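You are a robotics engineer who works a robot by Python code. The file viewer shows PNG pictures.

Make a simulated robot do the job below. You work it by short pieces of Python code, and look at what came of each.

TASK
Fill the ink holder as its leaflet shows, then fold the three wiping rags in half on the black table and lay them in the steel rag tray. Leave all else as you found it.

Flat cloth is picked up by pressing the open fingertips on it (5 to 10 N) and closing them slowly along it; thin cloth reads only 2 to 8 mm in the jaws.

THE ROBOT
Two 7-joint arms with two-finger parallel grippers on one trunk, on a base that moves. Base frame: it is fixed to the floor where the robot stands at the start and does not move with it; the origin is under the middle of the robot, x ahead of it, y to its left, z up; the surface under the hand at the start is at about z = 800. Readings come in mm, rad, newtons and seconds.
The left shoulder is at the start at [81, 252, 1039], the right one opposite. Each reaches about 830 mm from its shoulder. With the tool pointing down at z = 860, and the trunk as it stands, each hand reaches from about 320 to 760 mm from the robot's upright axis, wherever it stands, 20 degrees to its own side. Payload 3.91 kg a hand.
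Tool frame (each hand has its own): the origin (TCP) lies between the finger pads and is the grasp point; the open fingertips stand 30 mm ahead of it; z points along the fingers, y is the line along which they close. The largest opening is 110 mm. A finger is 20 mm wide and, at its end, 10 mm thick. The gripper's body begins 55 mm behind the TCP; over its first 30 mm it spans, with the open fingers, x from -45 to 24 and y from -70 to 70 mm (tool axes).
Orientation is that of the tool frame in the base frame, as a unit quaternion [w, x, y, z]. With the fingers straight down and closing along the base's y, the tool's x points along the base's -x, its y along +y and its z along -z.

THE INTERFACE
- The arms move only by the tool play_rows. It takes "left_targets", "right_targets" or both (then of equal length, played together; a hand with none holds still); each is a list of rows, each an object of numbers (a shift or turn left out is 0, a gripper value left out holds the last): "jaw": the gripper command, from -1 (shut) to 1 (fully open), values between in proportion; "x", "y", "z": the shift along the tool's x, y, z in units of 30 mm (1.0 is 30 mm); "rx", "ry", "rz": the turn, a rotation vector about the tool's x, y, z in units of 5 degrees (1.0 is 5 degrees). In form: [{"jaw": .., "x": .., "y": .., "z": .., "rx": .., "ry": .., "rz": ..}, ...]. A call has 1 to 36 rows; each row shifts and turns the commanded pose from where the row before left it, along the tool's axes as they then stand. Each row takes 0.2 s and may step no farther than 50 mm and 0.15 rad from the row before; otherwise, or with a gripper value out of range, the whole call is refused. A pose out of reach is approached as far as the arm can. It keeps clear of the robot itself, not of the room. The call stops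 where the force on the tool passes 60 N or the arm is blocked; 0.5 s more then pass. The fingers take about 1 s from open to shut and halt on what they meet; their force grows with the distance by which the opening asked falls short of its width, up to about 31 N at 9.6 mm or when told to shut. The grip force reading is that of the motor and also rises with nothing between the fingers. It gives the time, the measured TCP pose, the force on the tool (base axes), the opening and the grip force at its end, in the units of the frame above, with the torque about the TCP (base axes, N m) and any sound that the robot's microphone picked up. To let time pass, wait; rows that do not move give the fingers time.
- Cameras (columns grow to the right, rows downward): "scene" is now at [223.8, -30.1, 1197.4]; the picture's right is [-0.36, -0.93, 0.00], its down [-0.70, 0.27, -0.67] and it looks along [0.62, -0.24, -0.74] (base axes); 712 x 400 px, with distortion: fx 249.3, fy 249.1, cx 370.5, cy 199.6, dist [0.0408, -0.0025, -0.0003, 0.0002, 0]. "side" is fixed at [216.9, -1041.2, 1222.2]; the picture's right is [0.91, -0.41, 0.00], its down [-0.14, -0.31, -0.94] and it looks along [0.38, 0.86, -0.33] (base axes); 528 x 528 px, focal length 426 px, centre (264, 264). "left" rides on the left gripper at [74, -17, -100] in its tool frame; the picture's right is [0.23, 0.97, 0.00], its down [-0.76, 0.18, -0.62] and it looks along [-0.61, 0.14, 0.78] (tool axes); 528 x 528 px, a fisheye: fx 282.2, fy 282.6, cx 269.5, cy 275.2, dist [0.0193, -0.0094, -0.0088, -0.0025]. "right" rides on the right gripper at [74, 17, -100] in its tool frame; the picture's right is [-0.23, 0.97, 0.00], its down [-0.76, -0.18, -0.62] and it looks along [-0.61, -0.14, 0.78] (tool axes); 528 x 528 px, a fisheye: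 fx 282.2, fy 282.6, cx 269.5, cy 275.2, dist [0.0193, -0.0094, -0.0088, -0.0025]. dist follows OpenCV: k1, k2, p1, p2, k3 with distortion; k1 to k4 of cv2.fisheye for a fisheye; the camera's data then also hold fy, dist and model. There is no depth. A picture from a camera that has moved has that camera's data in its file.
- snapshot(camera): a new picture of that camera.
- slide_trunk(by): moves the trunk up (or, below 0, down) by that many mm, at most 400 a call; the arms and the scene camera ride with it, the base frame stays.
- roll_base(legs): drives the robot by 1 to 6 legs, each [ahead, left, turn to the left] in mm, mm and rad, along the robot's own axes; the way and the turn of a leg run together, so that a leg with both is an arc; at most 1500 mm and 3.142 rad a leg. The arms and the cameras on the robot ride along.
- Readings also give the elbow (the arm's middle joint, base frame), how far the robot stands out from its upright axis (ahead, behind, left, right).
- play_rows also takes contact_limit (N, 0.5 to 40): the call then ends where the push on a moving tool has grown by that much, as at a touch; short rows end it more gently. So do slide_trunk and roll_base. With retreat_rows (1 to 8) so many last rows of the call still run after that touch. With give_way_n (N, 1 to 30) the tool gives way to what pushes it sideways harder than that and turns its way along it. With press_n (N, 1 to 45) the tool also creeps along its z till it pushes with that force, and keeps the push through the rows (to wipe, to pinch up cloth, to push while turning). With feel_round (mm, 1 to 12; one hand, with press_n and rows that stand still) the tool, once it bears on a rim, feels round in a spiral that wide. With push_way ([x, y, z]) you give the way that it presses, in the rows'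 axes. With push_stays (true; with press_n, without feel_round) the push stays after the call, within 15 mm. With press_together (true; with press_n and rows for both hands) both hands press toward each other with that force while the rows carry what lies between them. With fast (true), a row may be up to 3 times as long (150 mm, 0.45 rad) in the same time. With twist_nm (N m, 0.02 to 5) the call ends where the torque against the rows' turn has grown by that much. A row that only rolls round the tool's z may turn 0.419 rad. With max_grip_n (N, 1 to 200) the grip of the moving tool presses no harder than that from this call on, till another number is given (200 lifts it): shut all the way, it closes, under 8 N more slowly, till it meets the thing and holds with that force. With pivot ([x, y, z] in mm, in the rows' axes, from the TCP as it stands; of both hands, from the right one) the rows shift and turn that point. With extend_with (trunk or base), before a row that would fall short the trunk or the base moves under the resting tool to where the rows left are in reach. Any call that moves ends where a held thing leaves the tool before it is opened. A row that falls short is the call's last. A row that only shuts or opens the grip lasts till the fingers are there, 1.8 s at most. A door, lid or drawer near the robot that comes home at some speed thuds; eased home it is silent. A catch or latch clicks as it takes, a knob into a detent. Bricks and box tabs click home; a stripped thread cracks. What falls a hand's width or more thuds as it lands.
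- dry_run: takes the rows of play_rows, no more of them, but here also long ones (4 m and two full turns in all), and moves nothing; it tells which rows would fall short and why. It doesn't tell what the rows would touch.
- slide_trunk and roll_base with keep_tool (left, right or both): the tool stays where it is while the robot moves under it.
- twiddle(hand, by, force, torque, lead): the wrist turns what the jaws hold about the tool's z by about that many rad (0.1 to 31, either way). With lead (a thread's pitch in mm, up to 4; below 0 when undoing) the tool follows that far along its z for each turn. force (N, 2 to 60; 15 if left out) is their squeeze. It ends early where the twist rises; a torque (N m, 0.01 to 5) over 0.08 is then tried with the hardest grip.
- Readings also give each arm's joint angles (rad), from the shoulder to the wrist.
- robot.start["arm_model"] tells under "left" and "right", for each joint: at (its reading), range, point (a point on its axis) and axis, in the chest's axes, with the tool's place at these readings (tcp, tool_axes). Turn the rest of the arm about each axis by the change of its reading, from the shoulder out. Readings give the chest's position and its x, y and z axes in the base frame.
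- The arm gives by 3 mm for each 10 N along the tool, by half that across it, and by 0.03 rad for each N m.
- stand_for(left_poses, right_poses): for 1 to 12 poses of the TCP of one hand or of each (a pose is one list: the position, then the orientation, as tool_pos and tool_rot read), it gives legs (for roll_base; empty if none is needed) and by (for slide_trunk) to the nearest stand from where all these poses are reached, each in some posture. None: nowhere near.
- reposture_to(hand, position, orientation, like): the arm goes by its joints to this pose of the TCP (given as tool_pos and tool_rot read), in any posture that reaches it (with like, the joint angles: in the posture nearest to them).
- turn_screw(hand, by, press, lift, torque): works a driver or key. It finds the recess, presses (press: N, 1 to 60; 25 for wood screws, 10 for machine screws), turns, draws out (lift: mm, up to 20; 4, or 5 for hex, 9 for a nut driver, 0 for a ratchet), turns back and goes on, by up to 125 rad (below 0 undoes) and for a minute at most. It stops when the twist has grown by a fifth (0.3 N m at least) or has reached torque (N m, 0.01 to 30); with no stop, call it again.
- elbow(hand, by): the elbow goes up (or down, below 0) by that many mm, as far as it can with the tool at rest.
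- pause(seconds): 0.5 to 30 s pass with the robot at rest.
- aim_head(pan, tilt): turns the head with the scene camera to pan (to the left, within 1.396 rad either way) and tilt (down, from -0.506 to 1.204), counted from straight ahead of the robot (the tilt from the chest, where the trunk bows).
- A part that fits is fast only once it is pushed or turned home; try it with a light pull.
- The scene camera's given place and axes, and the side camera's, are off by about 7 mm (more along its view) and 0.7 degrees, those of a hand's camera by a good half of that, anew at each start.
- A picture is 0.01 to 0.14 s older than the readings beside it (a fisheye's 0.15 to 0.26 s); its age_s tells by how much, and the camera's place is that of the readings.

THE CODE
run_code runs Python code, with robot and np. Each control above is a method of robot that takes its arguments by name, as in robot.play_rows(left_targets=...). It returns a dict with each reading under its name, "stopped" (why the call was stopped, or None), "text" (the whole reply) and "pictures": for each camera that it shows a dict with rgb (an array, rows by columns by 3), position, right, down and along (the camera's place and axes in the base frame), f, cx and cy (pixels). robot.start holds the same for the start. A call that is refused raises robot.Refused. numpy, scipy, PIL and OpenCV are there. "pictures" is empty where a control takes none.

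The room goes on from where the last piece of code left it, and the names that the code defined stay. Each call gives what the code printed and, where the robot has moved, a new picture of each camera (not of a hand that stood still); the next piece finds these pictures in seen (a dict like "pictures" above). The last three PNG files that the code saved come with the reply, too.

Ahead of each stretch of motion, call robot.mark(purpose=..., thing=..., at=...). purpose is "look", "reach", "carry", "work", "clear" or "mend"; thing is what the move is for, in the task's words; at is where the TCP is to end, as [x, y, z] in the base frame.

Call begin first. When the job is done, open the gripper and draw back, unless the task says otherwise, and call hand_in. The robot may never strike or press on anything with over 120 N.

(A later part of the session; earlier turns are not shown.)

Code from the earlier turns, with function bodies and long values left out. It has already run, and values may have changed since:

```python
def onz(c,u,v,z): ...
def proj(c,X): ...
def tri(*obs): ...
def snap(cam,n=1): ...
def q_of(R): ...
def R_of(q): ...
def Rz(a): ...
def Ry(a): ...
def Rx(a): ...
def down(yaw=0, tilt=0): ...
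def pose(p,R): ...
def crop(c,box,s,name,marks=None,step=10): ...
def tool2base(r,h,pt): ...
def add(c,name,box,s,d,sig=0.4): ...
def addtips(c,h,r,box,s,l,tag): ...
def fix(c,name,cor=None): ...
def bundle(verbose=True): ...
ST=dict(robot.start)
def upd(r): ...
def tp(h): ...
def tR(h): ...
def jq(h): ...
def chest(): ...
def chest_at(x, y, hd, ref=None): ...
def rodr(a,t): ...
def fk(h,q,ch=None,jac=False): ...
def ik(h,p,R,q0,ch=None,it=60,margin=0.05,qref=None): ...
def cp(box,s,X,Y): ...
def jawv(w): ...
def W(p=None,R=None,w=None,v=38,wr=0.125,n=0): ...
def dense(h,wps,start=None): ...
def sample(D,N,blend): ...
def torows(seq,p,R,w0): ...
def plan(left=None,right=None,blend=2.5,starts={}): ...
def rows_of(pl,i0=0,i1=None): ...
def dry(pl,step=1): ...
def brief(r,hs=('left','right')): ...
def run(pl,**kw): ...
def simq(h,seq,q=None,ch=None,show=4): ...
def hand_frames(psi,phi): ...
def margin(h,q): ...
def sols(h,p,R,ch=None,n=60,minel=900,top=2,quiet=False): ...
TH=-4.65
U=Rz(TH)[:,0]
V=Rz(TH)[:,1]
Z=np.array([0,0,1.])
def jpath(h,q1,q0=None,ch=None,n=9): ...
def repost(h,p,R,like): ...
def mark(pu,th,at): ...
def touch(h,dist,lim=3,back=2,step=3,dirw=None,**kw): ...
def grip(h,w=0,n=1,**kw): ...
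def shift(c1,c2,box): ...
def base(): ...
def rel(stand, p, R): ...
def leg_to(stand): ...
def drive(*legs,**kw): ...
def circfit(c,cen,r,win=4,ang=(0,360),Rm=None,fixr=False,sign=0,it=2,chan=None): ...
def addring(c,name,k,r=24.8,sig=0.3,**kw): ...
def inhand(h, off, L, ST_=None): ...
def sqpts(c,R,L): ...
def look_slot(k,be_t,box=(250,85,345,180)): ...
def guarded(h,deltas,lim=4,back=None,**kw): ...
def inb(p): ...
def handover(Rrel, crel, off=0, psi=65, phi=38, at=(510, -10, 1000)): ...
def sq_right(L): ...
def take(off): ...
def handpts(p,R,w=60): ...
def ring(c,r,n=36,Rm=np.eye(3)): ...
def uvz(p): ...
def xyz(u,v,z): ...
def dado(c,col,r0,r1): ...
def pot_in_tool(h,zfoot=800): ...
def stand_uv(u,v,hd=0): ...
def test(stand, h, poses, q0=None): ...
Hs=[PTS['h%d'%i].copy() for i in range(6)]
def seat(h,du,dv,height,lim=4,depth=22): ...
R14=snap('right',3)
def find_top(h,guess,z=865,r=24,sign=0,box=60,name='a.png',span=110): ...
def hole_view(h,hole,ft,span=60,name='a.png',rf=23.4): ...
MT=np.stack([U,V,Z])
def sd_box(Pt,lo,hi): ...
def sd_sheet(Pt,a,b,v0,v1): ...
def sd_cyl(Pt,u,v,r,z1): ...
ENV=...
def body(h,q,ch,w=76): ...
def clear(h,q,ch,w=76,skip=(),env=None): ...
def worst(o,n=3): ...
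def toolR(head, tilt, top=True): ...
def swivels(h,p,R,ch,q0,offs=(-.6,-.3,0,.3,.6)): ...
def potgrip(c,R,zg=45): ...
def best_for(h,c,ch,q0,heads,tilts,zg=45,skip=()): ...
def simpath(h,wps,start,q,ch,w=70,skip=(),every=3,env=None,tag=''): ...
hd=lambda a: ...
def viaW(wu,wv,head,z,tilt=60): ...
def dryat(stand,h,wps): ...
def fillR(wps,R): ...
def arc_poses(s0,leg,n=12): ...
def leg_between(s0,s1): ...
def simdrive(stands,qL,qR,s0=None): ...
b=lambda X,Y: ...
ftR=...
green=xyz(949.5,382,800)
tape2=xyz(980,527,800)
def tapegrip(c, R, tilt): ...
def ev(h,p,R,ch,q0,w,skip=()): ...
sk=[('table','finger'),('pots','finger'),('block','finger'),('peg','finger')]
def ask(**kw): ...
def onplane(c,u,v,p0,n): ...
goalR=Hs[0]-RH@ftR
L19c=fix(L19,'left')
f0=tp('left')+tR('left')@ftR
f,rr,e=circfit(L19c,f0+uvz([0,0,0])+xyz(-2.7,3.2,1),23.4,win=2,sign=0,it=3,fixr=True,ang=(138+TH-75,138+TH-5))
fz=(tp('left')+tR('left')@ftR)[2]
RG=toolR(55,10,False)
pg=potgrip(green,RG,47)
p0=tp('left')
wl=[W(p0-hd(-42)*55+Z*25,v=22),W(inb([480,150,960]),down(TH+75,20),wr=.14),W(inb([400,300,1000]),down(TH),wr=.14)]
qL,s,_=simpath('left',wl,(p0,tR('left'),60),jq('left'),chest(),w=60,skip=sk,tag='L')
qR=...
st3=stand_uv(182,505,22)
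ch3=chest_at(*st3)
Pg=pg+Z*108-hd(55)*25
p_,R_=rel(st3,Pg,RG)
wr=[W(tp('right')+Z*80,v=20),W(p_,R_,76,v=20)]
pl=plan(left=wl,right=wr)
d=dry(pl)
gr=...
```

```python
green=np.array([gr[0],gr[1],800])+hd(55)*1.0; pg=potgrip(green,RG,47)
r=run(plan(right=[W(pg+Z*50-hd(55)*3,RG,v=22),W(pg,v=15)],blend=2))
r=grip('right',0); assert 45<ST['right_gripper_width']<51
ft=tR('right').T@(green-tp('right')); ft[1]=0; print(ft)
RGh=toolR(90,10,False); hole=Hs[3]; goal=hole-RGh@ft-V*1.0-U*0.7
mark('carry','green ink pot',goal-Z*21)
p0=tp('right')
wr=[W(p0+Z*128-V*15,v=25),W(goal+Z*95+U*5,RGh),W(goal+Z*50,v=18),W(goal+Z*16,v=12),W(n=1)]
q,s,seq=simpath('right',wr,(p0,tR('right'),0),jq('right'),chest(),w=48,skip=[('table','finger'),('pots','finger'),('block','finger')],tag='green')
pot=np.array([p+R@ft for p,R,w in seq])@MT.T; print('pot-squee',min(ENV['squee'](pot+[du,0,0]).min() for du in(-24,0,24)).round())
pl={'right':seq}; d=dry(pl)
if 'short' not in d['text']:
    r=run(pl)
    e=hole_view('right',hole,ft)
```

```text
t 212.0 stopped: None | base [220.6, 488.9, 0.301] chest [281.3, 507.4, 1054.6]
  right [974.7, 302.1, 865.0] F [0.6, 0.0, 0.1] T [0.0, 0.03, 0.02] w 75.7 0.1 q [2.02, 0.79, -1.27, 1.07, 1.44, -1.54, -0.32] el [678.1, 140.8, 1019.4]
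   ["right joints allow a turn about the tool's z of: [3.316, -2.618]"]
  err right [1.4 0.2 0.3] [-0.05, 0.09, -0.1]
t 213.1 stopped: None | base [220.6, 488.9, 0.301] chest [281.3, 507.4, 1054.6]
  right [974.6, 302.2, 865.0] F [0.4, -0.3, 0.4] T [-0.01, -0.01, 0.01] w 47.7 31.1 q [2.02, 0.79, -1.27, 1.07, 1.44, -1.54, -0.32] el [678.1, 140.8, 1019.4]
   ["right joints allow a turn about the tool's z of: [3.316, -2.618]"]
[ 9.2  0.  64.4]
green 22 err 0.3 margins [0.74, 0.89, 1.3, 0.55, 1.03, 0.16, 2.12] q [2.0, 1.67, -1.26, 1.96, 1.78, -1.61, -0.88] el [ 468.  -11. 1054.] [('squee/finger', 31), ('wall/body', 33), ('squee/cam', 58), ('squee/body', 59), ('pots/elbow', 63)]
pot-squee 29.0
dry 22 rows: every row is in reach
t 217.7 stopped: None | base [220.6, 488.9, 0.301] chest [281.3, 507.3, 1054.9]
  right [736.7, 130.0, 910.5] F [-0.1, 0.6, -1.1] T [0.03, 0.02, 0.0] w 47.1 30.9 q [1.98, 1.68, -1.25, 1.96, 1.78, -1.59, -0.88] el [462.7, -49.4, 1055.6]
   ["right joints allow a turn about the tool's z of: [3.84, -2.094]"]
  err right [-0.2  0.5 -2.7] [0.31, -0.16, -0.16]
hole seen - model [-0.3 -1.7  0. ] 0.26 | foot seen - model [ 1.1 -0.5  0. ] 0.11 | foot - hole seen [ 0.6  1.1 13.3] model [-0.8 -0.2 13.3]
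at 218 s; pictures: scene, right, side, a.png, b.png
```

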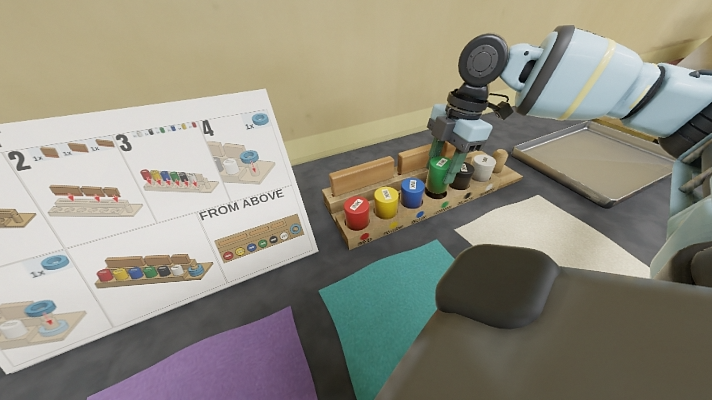

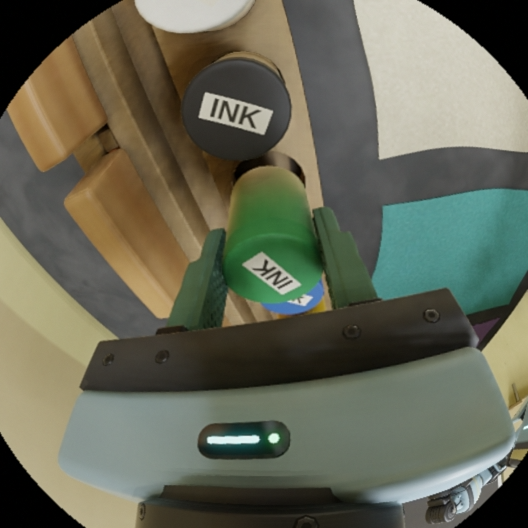

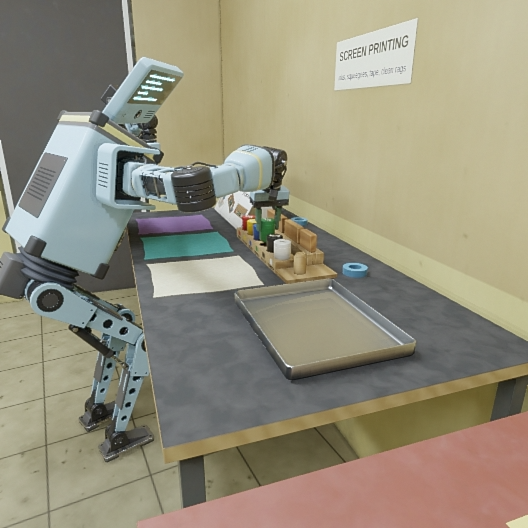

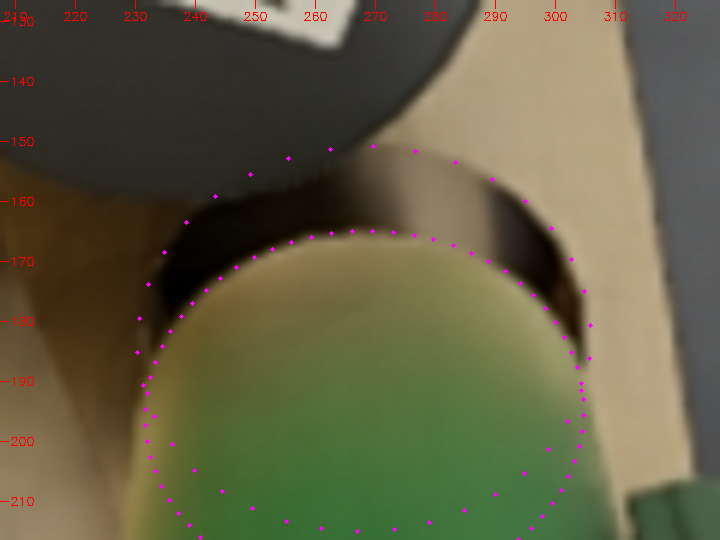

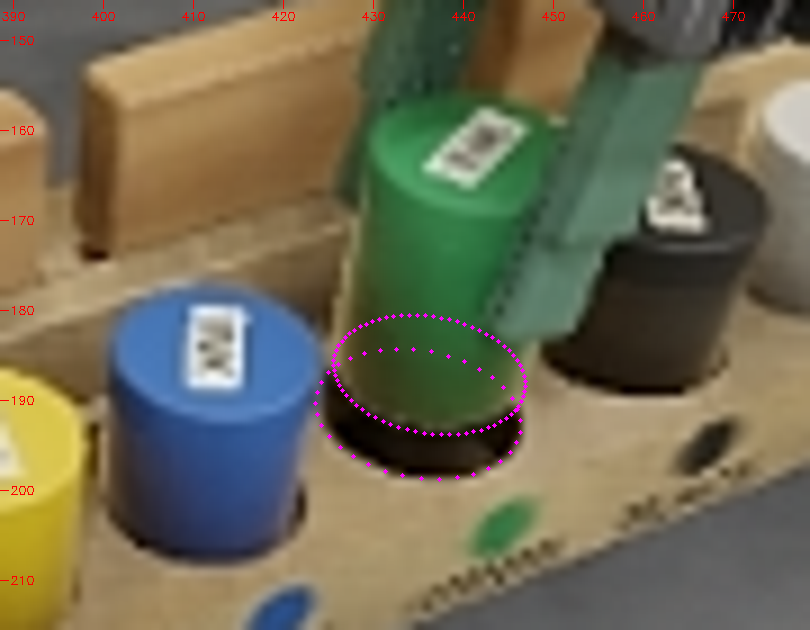

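```python
r=seat('right',-0.6,-0.7,13.3)
fz=(tp('right')+tR('right')@ft)[2]; print('foot z',fz)
assert fz<815
mark('clear','green ink pot',tp('right')+[0,0,55]); r=grip('right',66)
p0=tp('right')
for a,t in((52,33),(48,30),(55,30),(45,35)):
    RT=toolR(a,t,False); pt=tapegrip(tape2,RT,t)
    wr=[W(p0+Z*85,v=24),W(xyz(880,330,985),RT,84),W(pt+Z*85-hd(a)*55,v=28),W(pt+Z*45-hd(a)*22,v=15),W(pt)]
    q,s,seq=simpath('right',wr,(p0,tR('right'),66),jq('right'),chest(),w=84,skip=[('table','finger'),('pots','finger'),('block','finger')],tag=f'{a} {t}')
    print('   end',worst(clear('right',q,chest(),84,[('table','finger')]),6))
```

```text
t 220.5 stopped: stopped in row 11 (right hand): the force on the tool changed by as much as was asked; the commanded pose now lies on the row's line, as far along as the tool got | base [220.6, 488.9, 0.301] chest [281.2, 507.5, 1054.9]
  right [735.7, 129.4, 877.7] F [-0.1, 0.1, 0.1] T [-0.02, 0.0, 0.02] w 47.6 30.6 q [1.92, 1.7, -1.3, 1.98, 1.75, -1.48, -0.9] el [462.0, -50.2, 1054.7]
   ["right joints allow a turn about the tool's z of: [3.84, -2.094]", "stopped in row 11 (right hand): the force on the tool changed by as much as was asked; the commanded pose now lies on the row's line, as far along as the tool got"]
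foot z 812.7139372270341
t 221.1 stopped: None | base [220.6, 488.9, 0.301] chest [281.2, 507.4, 1054.9]
  right [735.7, 129.3, 877.6] F [-0.1, -0.1, 0.3] T [-0.01, 0.02, 0.01] w 66.3 0.0 q [1.92, 1.7, -1.3, 1.98, 1.75, -1.48, -0.9] el [462.0, -50.2, 1054.7]
   ["right joints allow a turn about the tool's z of: [3.84, -2.094]"]
52 33 24 err 0.1 margins [0.92, 0.87, 1.28, 0.53, 1.04, 0.3, 2.11] q [1.91, 0.64, -1.27, 1.08, 1.41, -1.04, -0.14] el [672. 240. 986.] [('squee/fore', 13), ('squee/finger', 14), ('leaf/body', 16), ('leaf/fore', 17), ('wall/finger', 20)]
   end [('squee/fore', 13), ('wall/finger', 20), ('leaf/fore', 23), ('wall/body', 25), ('pots/elbow', 28), ('block/cam', 30)]
48 30 24 err 0.1 margins [0.91, 0.87, 1.28, 0.53, 1.04, 0.3, 2.11] q [1.93, 0.61, -1.27, 1.06, 1.35, -1.1, -0.05] el [674. 250. 989.] [('leaf/fore', 4), ('leaf/body', 13), ('leaf/wrist', 13), ('squee/finger', 14), ('squee/fore', 18)]
   end [('leaf/fore', 12), ('squee/fore', 18), ('wall/finger', 23), ('wall/body', 25), ('pots/elbow', 30), ('squee/cam', 32)]
55 30 23 err 0.1 margins [0.91, 0.87, 1.28, 0.53, 1.04, 0.3, 2.11] q [1.93, 0.6, -1.26, 1.0, 1.44, -1.11, -0.24] el [675. 254. 989.] [('squee/finger', 14), ('leaf/fore', 18), ('squee/fore', 18), ('leaf/body', 19), ('wall/finger', 19)]
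   end [('leaf/fore', 18), ('squee/fore', 18), ('wall/finger', 19), ('wall/body', 20), ('pots/elbow', 30), ('squee/cam', 39)]
45 35 25 err 0.1 margins [0.92, 0.87, 1.28, 0.53, 1.04, 0.3, 2.11] q [1.9, 0.67, -1.29, 1.17, 1.3, -1.0, 0.07] el [669. 231. 983.] [('leaf/fore', 4), ('squee/fore', 10), ('squee/cam', 10), ('leaf/body', 11), ('leaf/wrist', 12)]
   end [('squee/fore', 10), ('leaf/fore', 18), ('block/cam', 20), ('wall/finger', 24), ('squee/cam', 25), ('pots/elbow', 26)]
at 221 s; pictures: scene, right, side
```

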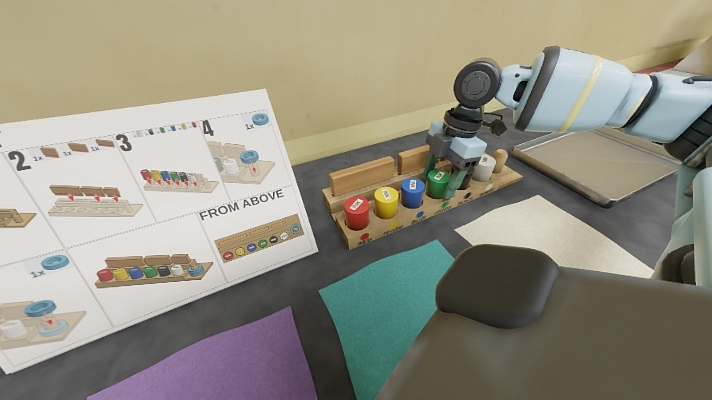

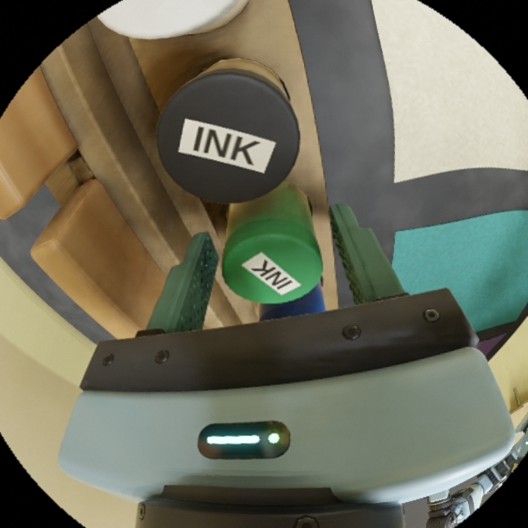

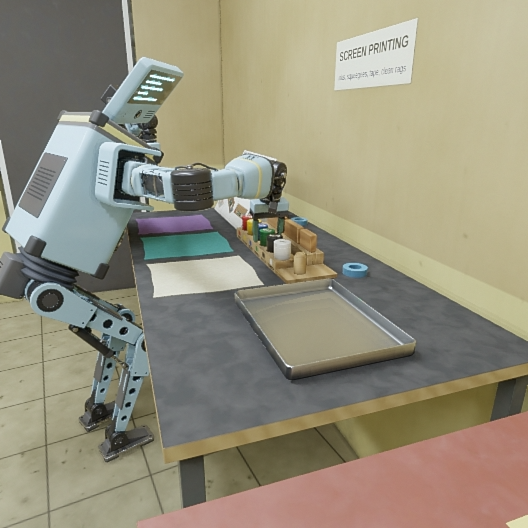

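```python
a,t=56,31; RT=toolR(a,t,False); pt=tapegrip(tape2,RT,t)
hov=pt+Z*48-V*55-U*8
wr=[W(p0+Z*95,v=24),W(xyz(900,330,985),RT,84),W(hov+Z*35-V*35-U*8,v=28),W(hov,v=18)]
sk2=[('table','finger'),('pots','finger'),('block','finger')]
q,s,seq=simpath('right',wr,(p0,tR('right'),66),jq('right'),chest(),w=84,skip=sk2,tag='hover')
q2,s2,_=simpath('right',[W(pt+Z*28-hd(a)*10,v=12),W(pt,v=12)],s,q,chest(),w=84,skip=sk2,tag='in')
pl={'right':seq}; d=dry(pl)
def find_tape(h,guess,name='a.png',zs=(818,820,822,824)):
    c=snap(h,3); cc=fix(c,h); res={}
    for z in zs:
        g=onz(cc,*proj(cc,[guess[0],guess[1],821])[0],z)
        i=circfit(cc,g,18.2,win=7,sign=1,it=4); o=circfit(cc,i[0],33.5,win=3,sign=0,it=3); res[z]=i[0]; print(z,'inner',uvz(i[0]),round(i[1],1),round(i[2],2),'outer',uvz(o[0]),round(o[1],1),round(o[2],2))
    cen=res[zs[len(zs)//2]]; uv=proj(cc,cen)[0].astype(int); crop(c,(uv[0]-80,uv[1]-80,uv[0]+80,uv[1]+70),5,name,proj(cc,np.vstack([ring(cen,33.5),ring(cen,18.2),ring([cen[0],cen[1],800],33.5)])))
    return res
if 'short' not in d['text']:
    mark('reach','tape roll behind the leaflet',pt)
    r=run(pl); print(worst(clear('right',jq('right'),chest(),84),5))
    res=find_tape('right',tape2)
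```

```text
hover 20 err 0.1 margins [0.91, 0.87, 1.28, 0.53, 1.03, 0.28, 2.11] q [1.97, 0.77, -1.22, 1.16, 1.5, -1.19, -0.26] el [ 665.  201. 1006.] [('squee/finger', 14), ('wall/finger', 26), ('wall/body', 28), ('squee/body', 37), ('squee/cam', 41)]
in 10 err 0.2 margins [1.0, 1.01, 1.31, 0.98, 1.37, 0.82, 2.74] q [1.92, 0.61, -1.26, 1.01, 1.45, -1.1, -0.26] el [674. 251. 988.] [('squee/fore', 16), ('wall/finger', 18), ('wall/body', 20), ('leaf/fore', 21), ('pots/elbow', 29)]
dry 20 rows: every row is in reach
t 225.5 stopped: None | base [220.6, 488.9, 0.301] chest [281.8, 508.0, 1055.9]
  right [999.4, 383.1, 877.4] F [0.3, 0.6, -0.5] T [-0.01, 0.01, 0.0] w 83.4 0.0 q [1.95, 0.77, -1.2, 1.16, 1.48, -1.2, -0.26] el [678.0, 147.6, 1004.2]
   ["right joints allow a turn about the tool's z of: [3.316, -2.618]"]
  err right [-1.2 -0.5 -4. ] [-0.15, 0.26, 0.22]
[('wall/finger', 27), ('wall/body', 29), ('squee/cam', 39), ('pots/elbow', 46), ('table/finger', 47)]
818 inner [976.6 524.5 818. ] 18.2 0.22 outer [976.6 524.6 818. ] 33.2 0.19
820 inner [974.9 521.7 820. ] 17.9 0.24 outer [974.9 521.8 820. ] 32.5 0.19
822 inner [973.1 518.9 822. ] 17.5 0.21 outer [973.1 519.  822. ] 31.9 0.2
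824 inner [971.4 516.1 824. ] 17.2 0.2 outer [971.4 516.2 824. ] 31.3 0.19
at 226 s; pictures: scene, right, side, a.png
```

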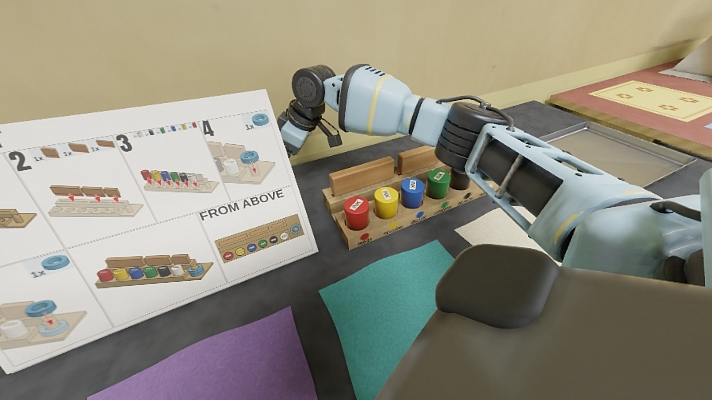

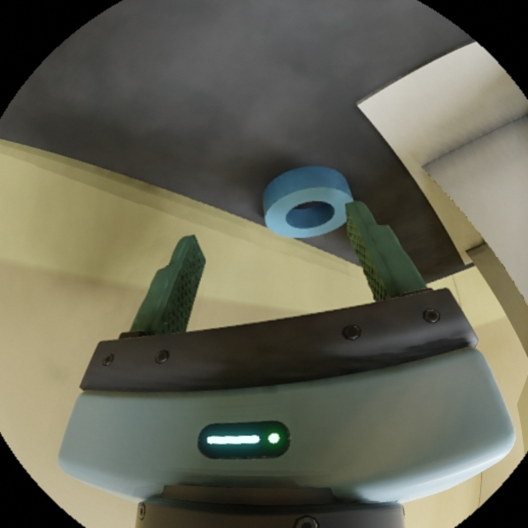

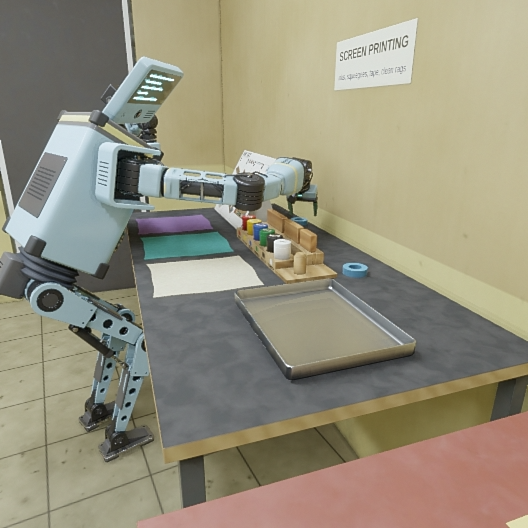

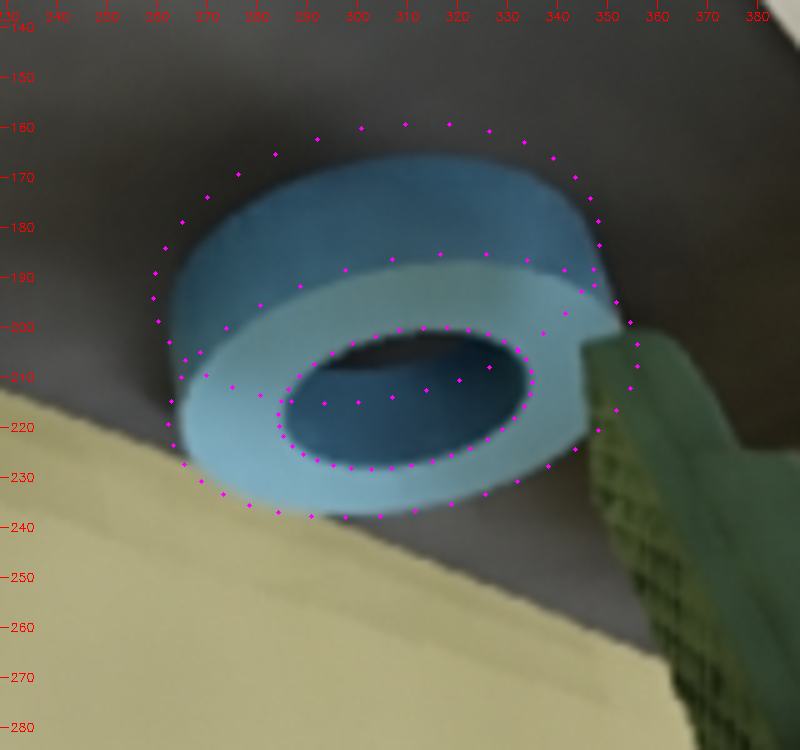

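```python
tape2=xyz(977.8,525.3,800); pt=tapegrip(tape2,RT,t)+Z*0.5
pl=plan(right=[W(pt+Z*26-hd(a)*10,RT,v=14),W(pt,v=12)],blend=2); d=dry(pl)
r=run(pl,contact_limit=4)
print(worst(clear('right',jq('right'),chest(),84),5))
R15=snap('right',2); crop(R15,(170,120,390,320),4,'a.png',proj(fix(R15,'right'),np.vstack([ring(tape2+Z*18,33),ring(tape2+Z*18,18)])))
if not r['stopped']:
    r=grip('right',0)
```

```text
dry 8 rows: every row is in reach
t 228.9 stopped: None | base [220.6, 488.9, 0.301] chest [281.3, 508.6, 1053.9]
  right [1012.6, 436.5, 833.9] F [-0.4, 0.4, 0.0] T [0.0, 0.02, -0.01] w 83.4 0.1 q [1.92, 0.62, -1.25, 1.02, 1.45, -1.11, -0.26] el [692.5, 194.6, 988.0]
   ["right joints allow a turn about the tool's z of: [3.316, -2.618]"]
  err right [1.9 0.2 0. ] [-0.15, 0.26, 0.22]
[('table/finger', 3), ('squee/fore', 16), ('wall/finger', 20), ('leaf/fore', 22), ('wall/body', 22)]
t 230.0 stopped: None | base [220.6, 488.9, 0.301] chest [281.3, 508.5, 1053.9]
  right [1012.6, 436.3, 833.9] F [0.3, -1.0, -0.4] T [0.0, -0.04, -0.02] w 66.9 31.2 q [1.92, 0.62, -1.25, 1.02, 1.45, -1.11, -0.26] el [692.5, 194.6, 988.0]
   ["right joints allow a turn about the tool's z of: [3.316, -2.618]"]
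at 230 s; pictures: scene, right, side, a.png
```

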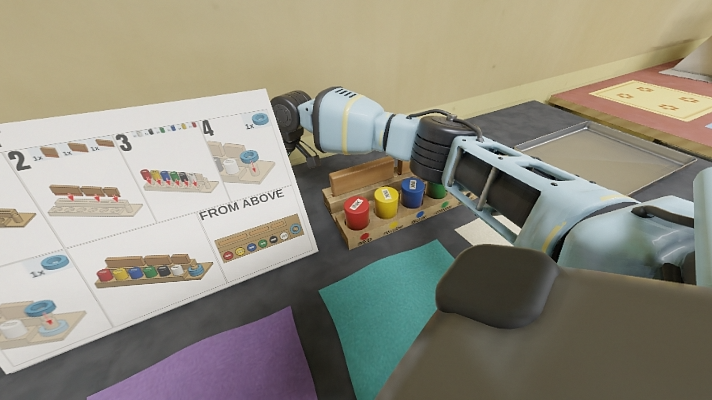

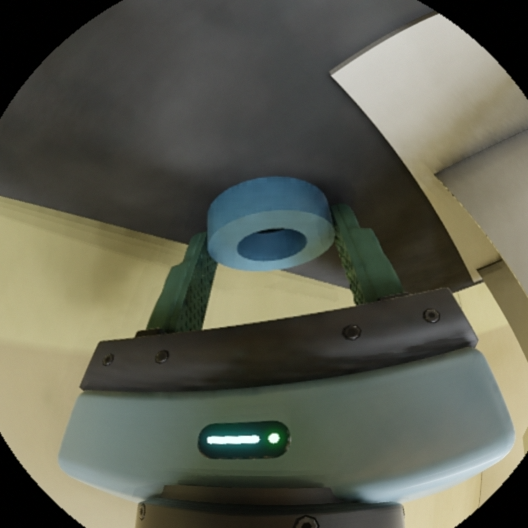

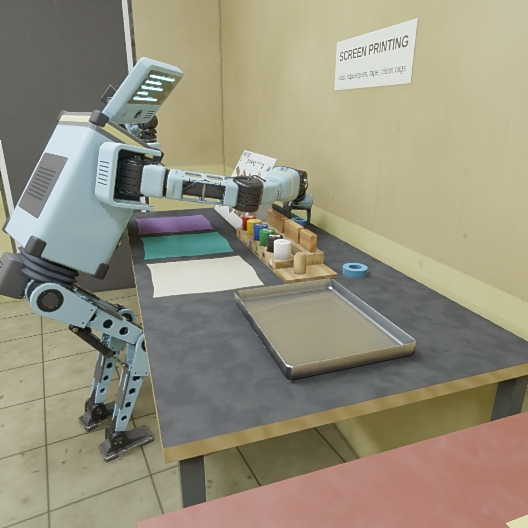

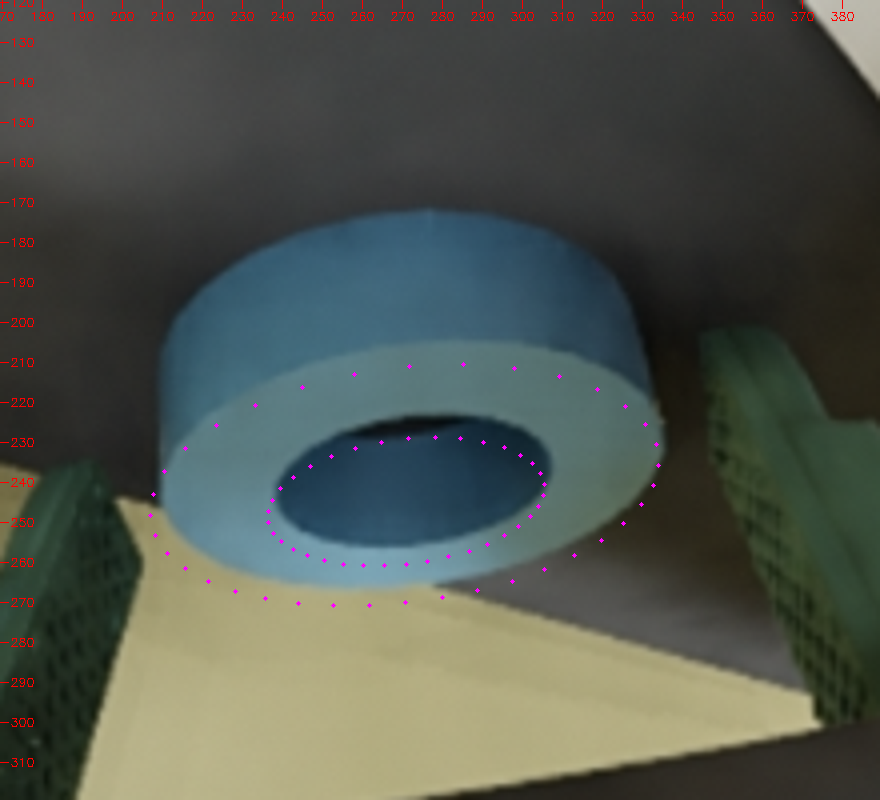

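```python
import inspect
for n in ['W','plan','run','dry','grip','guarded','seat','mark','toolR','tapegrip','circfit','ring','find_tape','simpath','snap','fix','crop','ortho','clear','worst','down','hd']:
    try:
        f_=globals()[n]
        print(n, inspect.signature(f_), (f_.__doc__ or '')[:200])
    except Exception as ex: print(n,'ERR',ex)
print(tp('right'),jq('right'),base())
cR=snap('right','r_now.png'); cS=snap('scene','s_now.png')
print(ENV if len(str(ENV))<3000 else str(ENV)[:3000])
```

```text
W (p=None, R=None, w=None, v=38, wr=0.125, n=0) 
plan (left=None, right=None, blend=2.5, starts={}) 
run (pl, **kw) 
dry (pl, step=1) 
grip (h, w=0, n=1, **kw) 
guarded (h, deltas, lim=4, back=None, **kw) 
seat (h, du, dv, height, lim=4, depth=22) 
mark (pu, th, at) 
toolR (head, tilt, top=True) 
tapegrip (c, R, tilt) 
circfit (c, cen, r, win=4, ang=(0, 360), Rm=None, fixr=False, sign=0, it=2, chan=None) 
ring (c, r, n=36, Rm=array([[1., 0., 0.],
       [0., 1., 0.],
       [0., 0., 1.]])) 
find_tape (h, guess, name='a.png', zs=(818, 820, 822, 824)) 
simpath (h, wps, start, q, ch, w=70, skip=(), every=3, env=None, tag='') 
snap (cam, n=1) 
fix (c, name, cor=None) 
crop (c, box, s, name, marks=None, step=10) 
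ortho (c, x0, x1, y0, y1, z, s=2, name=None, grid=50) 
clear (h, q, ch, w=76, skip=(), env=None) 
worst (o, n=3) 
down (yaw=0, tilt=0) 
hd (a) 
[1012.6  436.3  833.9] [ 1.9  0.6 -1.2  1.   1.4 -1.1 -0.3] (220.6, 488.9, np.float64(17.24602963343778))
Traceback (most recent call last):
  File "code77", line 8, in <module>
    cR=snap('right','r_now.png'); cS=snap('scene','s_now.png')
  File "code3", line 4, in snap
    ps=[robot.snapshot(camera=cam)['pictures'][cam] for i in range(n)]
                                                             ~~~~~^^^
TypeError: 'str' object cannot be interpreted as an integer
at 230 s; pictures: none, as the robot has not moved
```

```python
from PIL import Image
cR=snap('right',3); cS=snap('scene',3)
Image.fromarray(cR['rgb'].astype('uint8')).resize((1056,1056),Image.LANCZOS).save('a.png')
Image.fromarray(cS['rgb'].astype('uint8')).resize((1424,800),Image.LANCZOS).save('b.png')
print(cR.keys())
```

```text
dict_keys(['position', 'right', 'down', 'along', 'f', 'cx', 'cy', 'fy', 'dist', 'model', 'age_s', 'rgb'])
at 230 s; pictures: a.png, b.png
```

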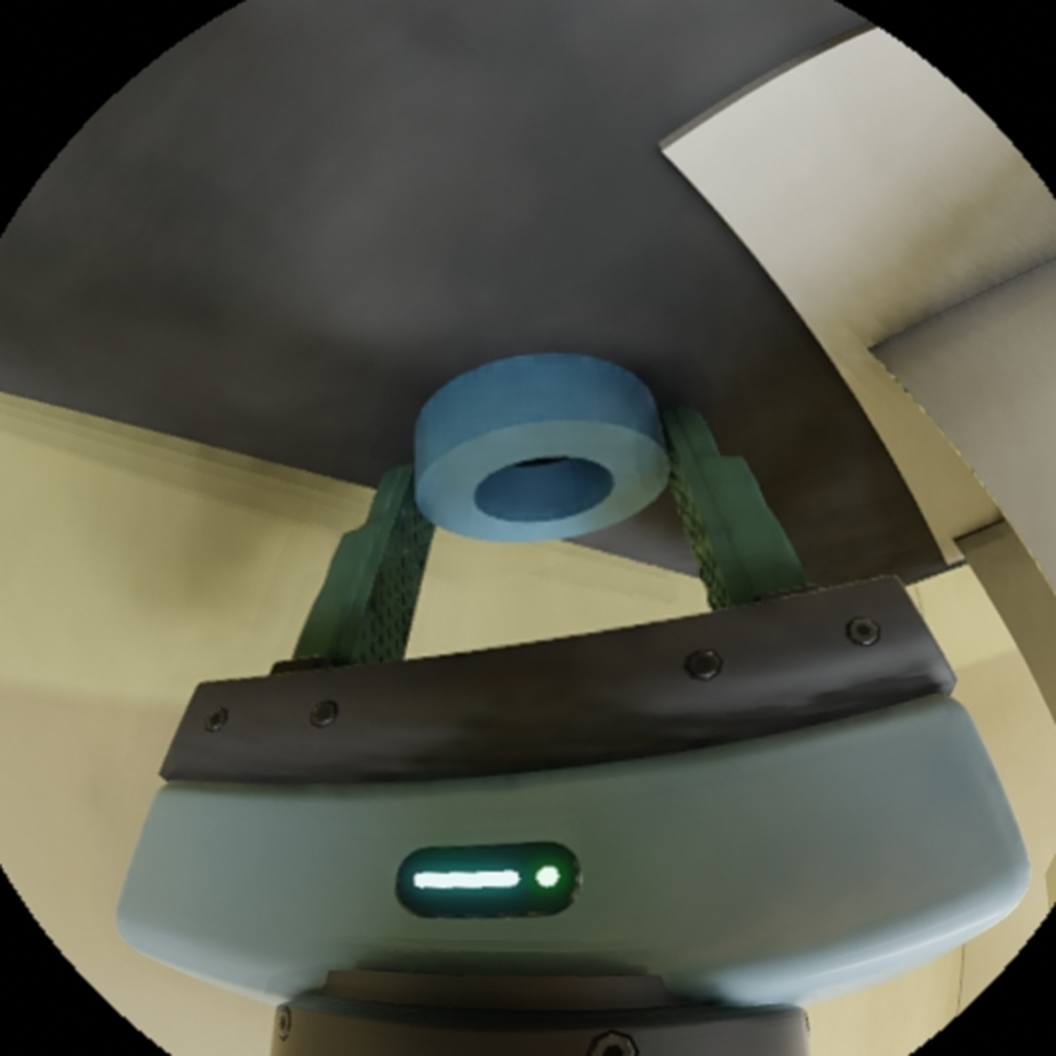

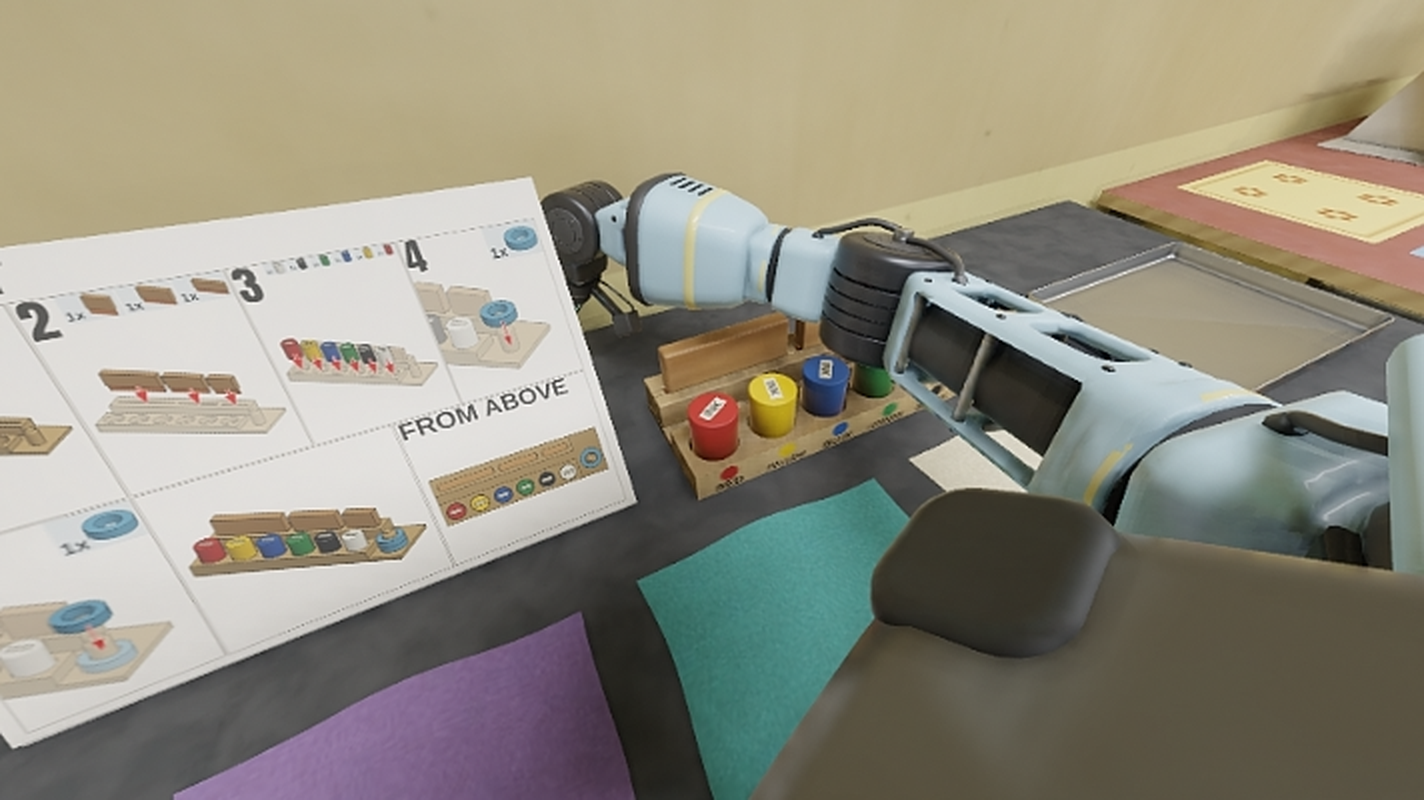

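```python
cc=fix(cR,'right')
for z in (816,818,820,822,824,826):
    g=onz(cc,272,244.5,z)
    i=circfit(cc,g,18.2,win=6,sign=1,it=4); o=circfit(cc,i[0],33.5,win=3,sign=0,it=3)
    print(z,'inner',uvz(i[0]),round(i[1],1),round(i[2],2),'outer',uvz(o[0]),round(o[1],1),round(o[2],2),'tool',tR('right').T@(i[0]-tp('right')))
z=820; g=onz(cc,272,244.5,z); i=circfit(cc,g,18.2,win=6,sign=1,it=4); cen=i[0]
crop(cc,(190,160,350,290),6,'a.png',proj(cc,np.vstack([ring(cen,33.5),ring(cen,18.2),ring([cen[0],cen[1],800],33.5)])))
print(uvz(tp('right')), uvz(cc['position']))
```

```text
816 inner [979.9 527.6 816. ] 18.8 0.19 outer [979.7 527.6 816. ] 34.1 0.21 tool [-1.3  1.  21.6]
818 inner [977.2 524.6 818. ] 18.2 0.17 outer [977.1 524.6 818. ] 33.0 0.2 tool [ 1.1  1.5 17.9]
820 inner [974.5 521.6 820. ] 17.7 0.16 outer [974.4 521.6 820. ] 32.0 0.19 tool [ 3.5  2.1 14.1]
822 inner [971.8 518.6 822. ] 17.1 0.16 outer [971.7 518.6 822. ] 31.0 0.2 tool [ 5.9  2.6 10.4]
824 inner [969.1 515.6 824. ] 16.5 0.16 outer [971.  516.8 824. ] 32.0 0.09 tool [8.3 3.2 6.6]
826 inner [966.5 512.6 826. ] 16.0 0.16 outer [965.8 510.3 826. ] 31.2 0.41 tool [10.7  3.7  2.8]
[973.9 517.  833.9] [890.4 426.9 882.8]
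at 230 s; pictures: a.png
```

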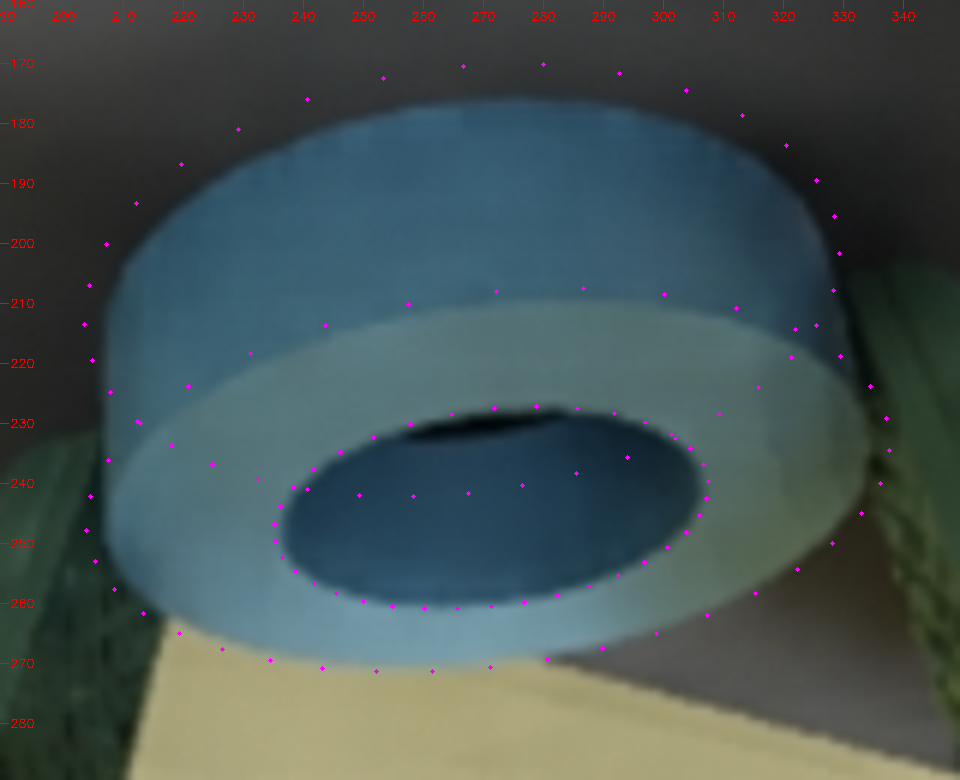

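```python
z=817; g=onz(cc,272,244.5,z); i=circfit(cc,g,18.5,win=6,sign=1,it=4); cen=i[0]
o=circfit(cc,cen,33.5,win=3,sign=0,it=3); print(uvz(cen),i[1],o[1])
pts=[ring(cen,o[1]),ring(cen,i[1])]+[ring([cen[0],cen[1],zz],o[1],72) for zz in (796,799)]+[ring([cen[0],cen[1],798],i[1],72)]
crop(cc,(190,160,350,290),6,'a.png',proj(cc,np.vstack(pts)))
print(tR('right').T@(cen-tp('right')))
c14=fix(R14,'right'); uv=proj(c14,xyz(738,-17,860))[0].astype(int); print(uv,uvz(c14['position']))
crop(c14,(uv[0]-70,uv[1]-70,uv[0]+70,uv[1]+70),6,'b.png',proj(c14,np.vstack([ring(xyz(738,-17,810),15),ring(xyz(738,-17,865),10)])))
```

```text
[978.5 526.1 817. ] 18.485279556217932 33.546771496437124
[-0.1  1.2 19.7]
[195 103] [705.4 -17.6 981.4]
at 230 s; pictures: a.png, b.png
```

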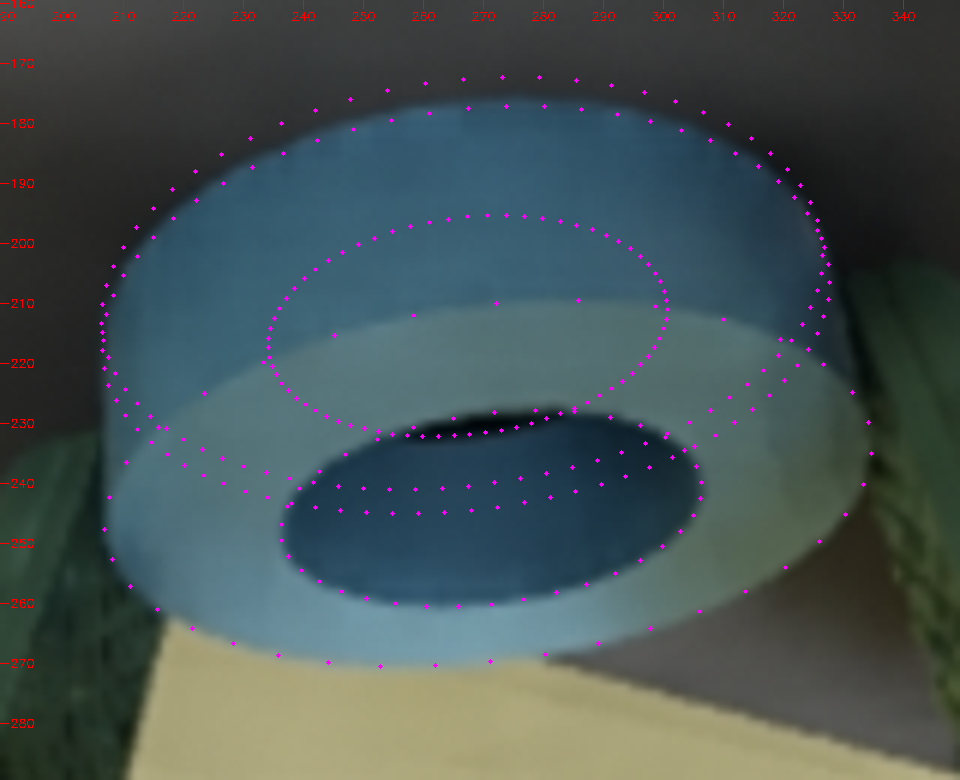

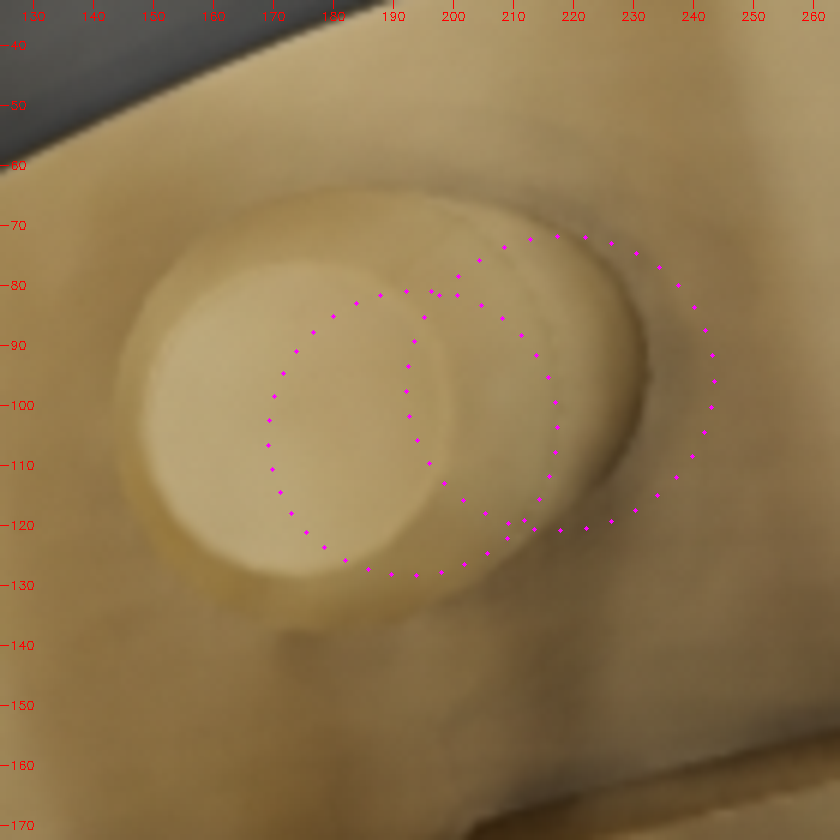

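```python
for z in (855,860,865,870,875,880):
    g=onz(c14,174,102,z); i=circfit(c14,g,11,win=2,sign=-1,it=3); print(z,uvz(i[0]),round(i[1],1),round(i[2],2))
for r_ in (15,16,17):
    g=onz(c14,206,94,810); i=circfit(c14,g,r_,win=3,fixr=True,ang=(TH+180-55,TH+180+55),it=3,sign=0); print(r_,uvz(i[0]),i[2])
    i=circfit(c14,g,r_,win=3,fixr=True,ang=(TH-55,TH+55),it=3,sign=0); print(r_,uvz(i[0]),i[2])
print([uvz(onz(c14,*p,810)) for p in((233,95),(218,71),(222,116))])
pg=(745,-20)
crop(c14,(130,40,260,160),7,'b.png',proj(c14,np.vstack([ring(xyz(*pg,810),16.5),ring(xyz(*pg,857),16.5),ring(xyz(*pg,866),11)])))
```

```text
855 [748.7 -21.1 855. ] 12.1 0.09
860 [747. -21. 860.] 11.6 0.09
865 [745.3 -20.8 865. ] 11.2 0.09
870 [743.6 -20.7 870. ] 10.7 0.1
875 [741.9 -20.6 875. ] 10.2 0.09
880 [740.2 -20.4 880. ] 9.7 0.09
15 [743.6 -19.6 810. ] 0.11513406714600952
15 [740.8 -18.9 810. ] 0.6638358658316906
16 [744.7 -19.7 810. ] 0.18875511806180095
16 [748.2 -20.  810. ] 0.29076136748009096
17 [745.7 -20.1 810. ] 0.17970413546901265
17 [745.6 -20.5 810. ] 0.2808610534994731
[array([729.2, -15.3, 810. ]), array([733.6, -31.9, 810. ]), array([738.8,  -4.8, 810. ])]
at 230 s; pictures: b.png
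```

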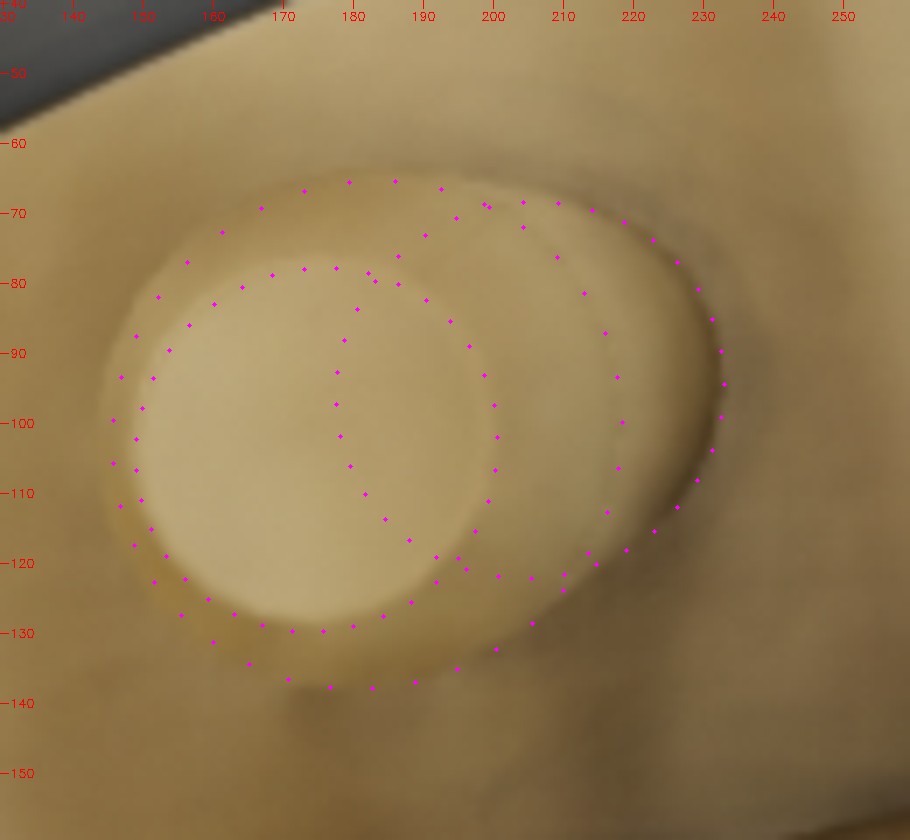

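```python
peg=xyz(745,-20.5,810)
ENV['peg']=lambda P:sd_cyl(P,745,-20.5,16.5,866)
ENV['pots']=lambda P:sd_box(P,(700,35,800),(749,415,876))
Rn=tR('right'); pn=tp('right')
tin=Rn.T@(np.array([cen[0],cen[1],799.0])-pn); tin[1]=0.6; print('roll bottom centre in tool',tin)
upT=Rn.T@Z; print(upT)
def held_pose(bottom,head,tin=None,R0=None,h0=56):
    R=Rz(head-h0)@R0; return np.array(bottom)-R@tin,R
for head in (45,56,70,85):
    ph,Rh=held_pose(peg+Z*72,head,tin,Rn); ps,_=held_pose(peg,head,tin,Rn)
    wps=[W(pn+Z*26,Rn,v=14),W(pn+Z*48-V*55,v=25),W(xyz(900,330,985),Rn),W(ph+Z*70+V*70,Rh),W(ph+Z*22,v=28),W(ph,v=14)]
    q1,st,_=simpath('right',wps,(pn,Rn,0),jq('right'),chest(),w=67,skip=(('table','finger'),),tag=f'h{head}')
    simpath('right',[W(ps,v=10)],st,q1,chest(),w=76,skip=(('table','finger'),),tag='   seat')
```

```text
roll bottom centre in tool [ 9.1  0.6 35.2]
[-0.5  0.  -0.9]
h45 25 err 0.3 margins [0.92, 0.58, 1.17, 0.78, 0.81, 0.6, 2.05] q [2.02, 1.98, -1.4, 1.48, 2.05, -1.3, -0.96] el [ 369.  -31. 1062.] [('squee/fore', 19), ('wall/body', 20), ('leaf/fore', 22), ('pots/finger', 23), ('wall/finger', 26)]
   seat 10 err 0.1 margins [0.93, 0.58, 0.94, 1.03, 0.76, 0.71, 1.95] q [2.04, 1.97, -1.62, 1.48, 2.1, -1.11, -1.05] el [ 372.  -31. 1053.] [('block/finger', -1), ('pots/finger', 13), ('peg/finger', 18), ('peg/body', 39), ('pots/body', 39)]
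h56 25 err 0.2 margins [0.92, 0.64, 1.19, 0.84, 0.75, 0.53, 1.82] q [1.99, 1.92, -1.38, 1.37, 2.11, -1.41, -1.18] el [ 389.  -29. 1063.] [('squee/fore', 19), ('wall/body', 20), ('leaf/fore', 22), ('wall/finger', 26), ('pots/finger', 27)]
   seat 10 err 0.2 margins [0.97, 0.64, 0.97, 1.14, 0.68, 0.61, 1.72] q [2.0, 1.91, -1.6, 1.37, 2.18, -1.22, -1.29] el [ 392.  -29. 1055.] [('block/finger', 4), ('peg/finger', 18), ('pots/finger', 19), ('peg/body', 39), ('pots/body', 44)]
h70 25 err 0.3 margins [0.92, 0.72, 1.23, 0.9, 0.72, 0.39, 1.56] q [1.94, 1.84, -1.33, 1.23, 2.14, -1.56, -1.44] el [ 417.  -24. 1062.] [('squee/fore', 19), ('wall/body', 20), ('leaf/fore', 22), ('wall/finger', 26), ('peg/finger', 28)]
   seat 10 err 0.2 margins [1.02, 0.72, 1.02, 1.19, 0.62, 0.46, 1.45] q [1.92, 1.83, -1.55, 1.23, 2.24, -1.37, -1.56] el [ 421.  -24. 1056.] [('block/finger', 14), ('peg/finger', 18), ('pots/finger', 29), ('peg/body', 39), ('squee/finger', 49)]
h85 25 err 0.3 margins [0.92, 0.81, 1.3, 0.96, 0.75, 0.22, 1.3] q [1.9, 1.74, -1.26, 1.08, 2.11, -1.73, -1.7] el [ 450.  -16. 1059.] [('squee/fore', 19), ('wall/body', 20), ('leaf/fore', 22), ('wall/finger', 26), ('peg/finger', 28)]
   seat 10 err 0.2 margins [1.07, 0.82, 1.1, 1.04, 0.62, 0.28, 1.18] q [1.84, 1.73, -1.47, 1.08, 2.24, -1.53, -1.82] el [ 453.  -15. 1053.] [('peg/finger', 18), ('block/finger', 25), ('squee/finger', 37), ('peg/body', 39), ('pots/finger', 40)]
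at 230 s; pictures: none, as the robot has not moved
```

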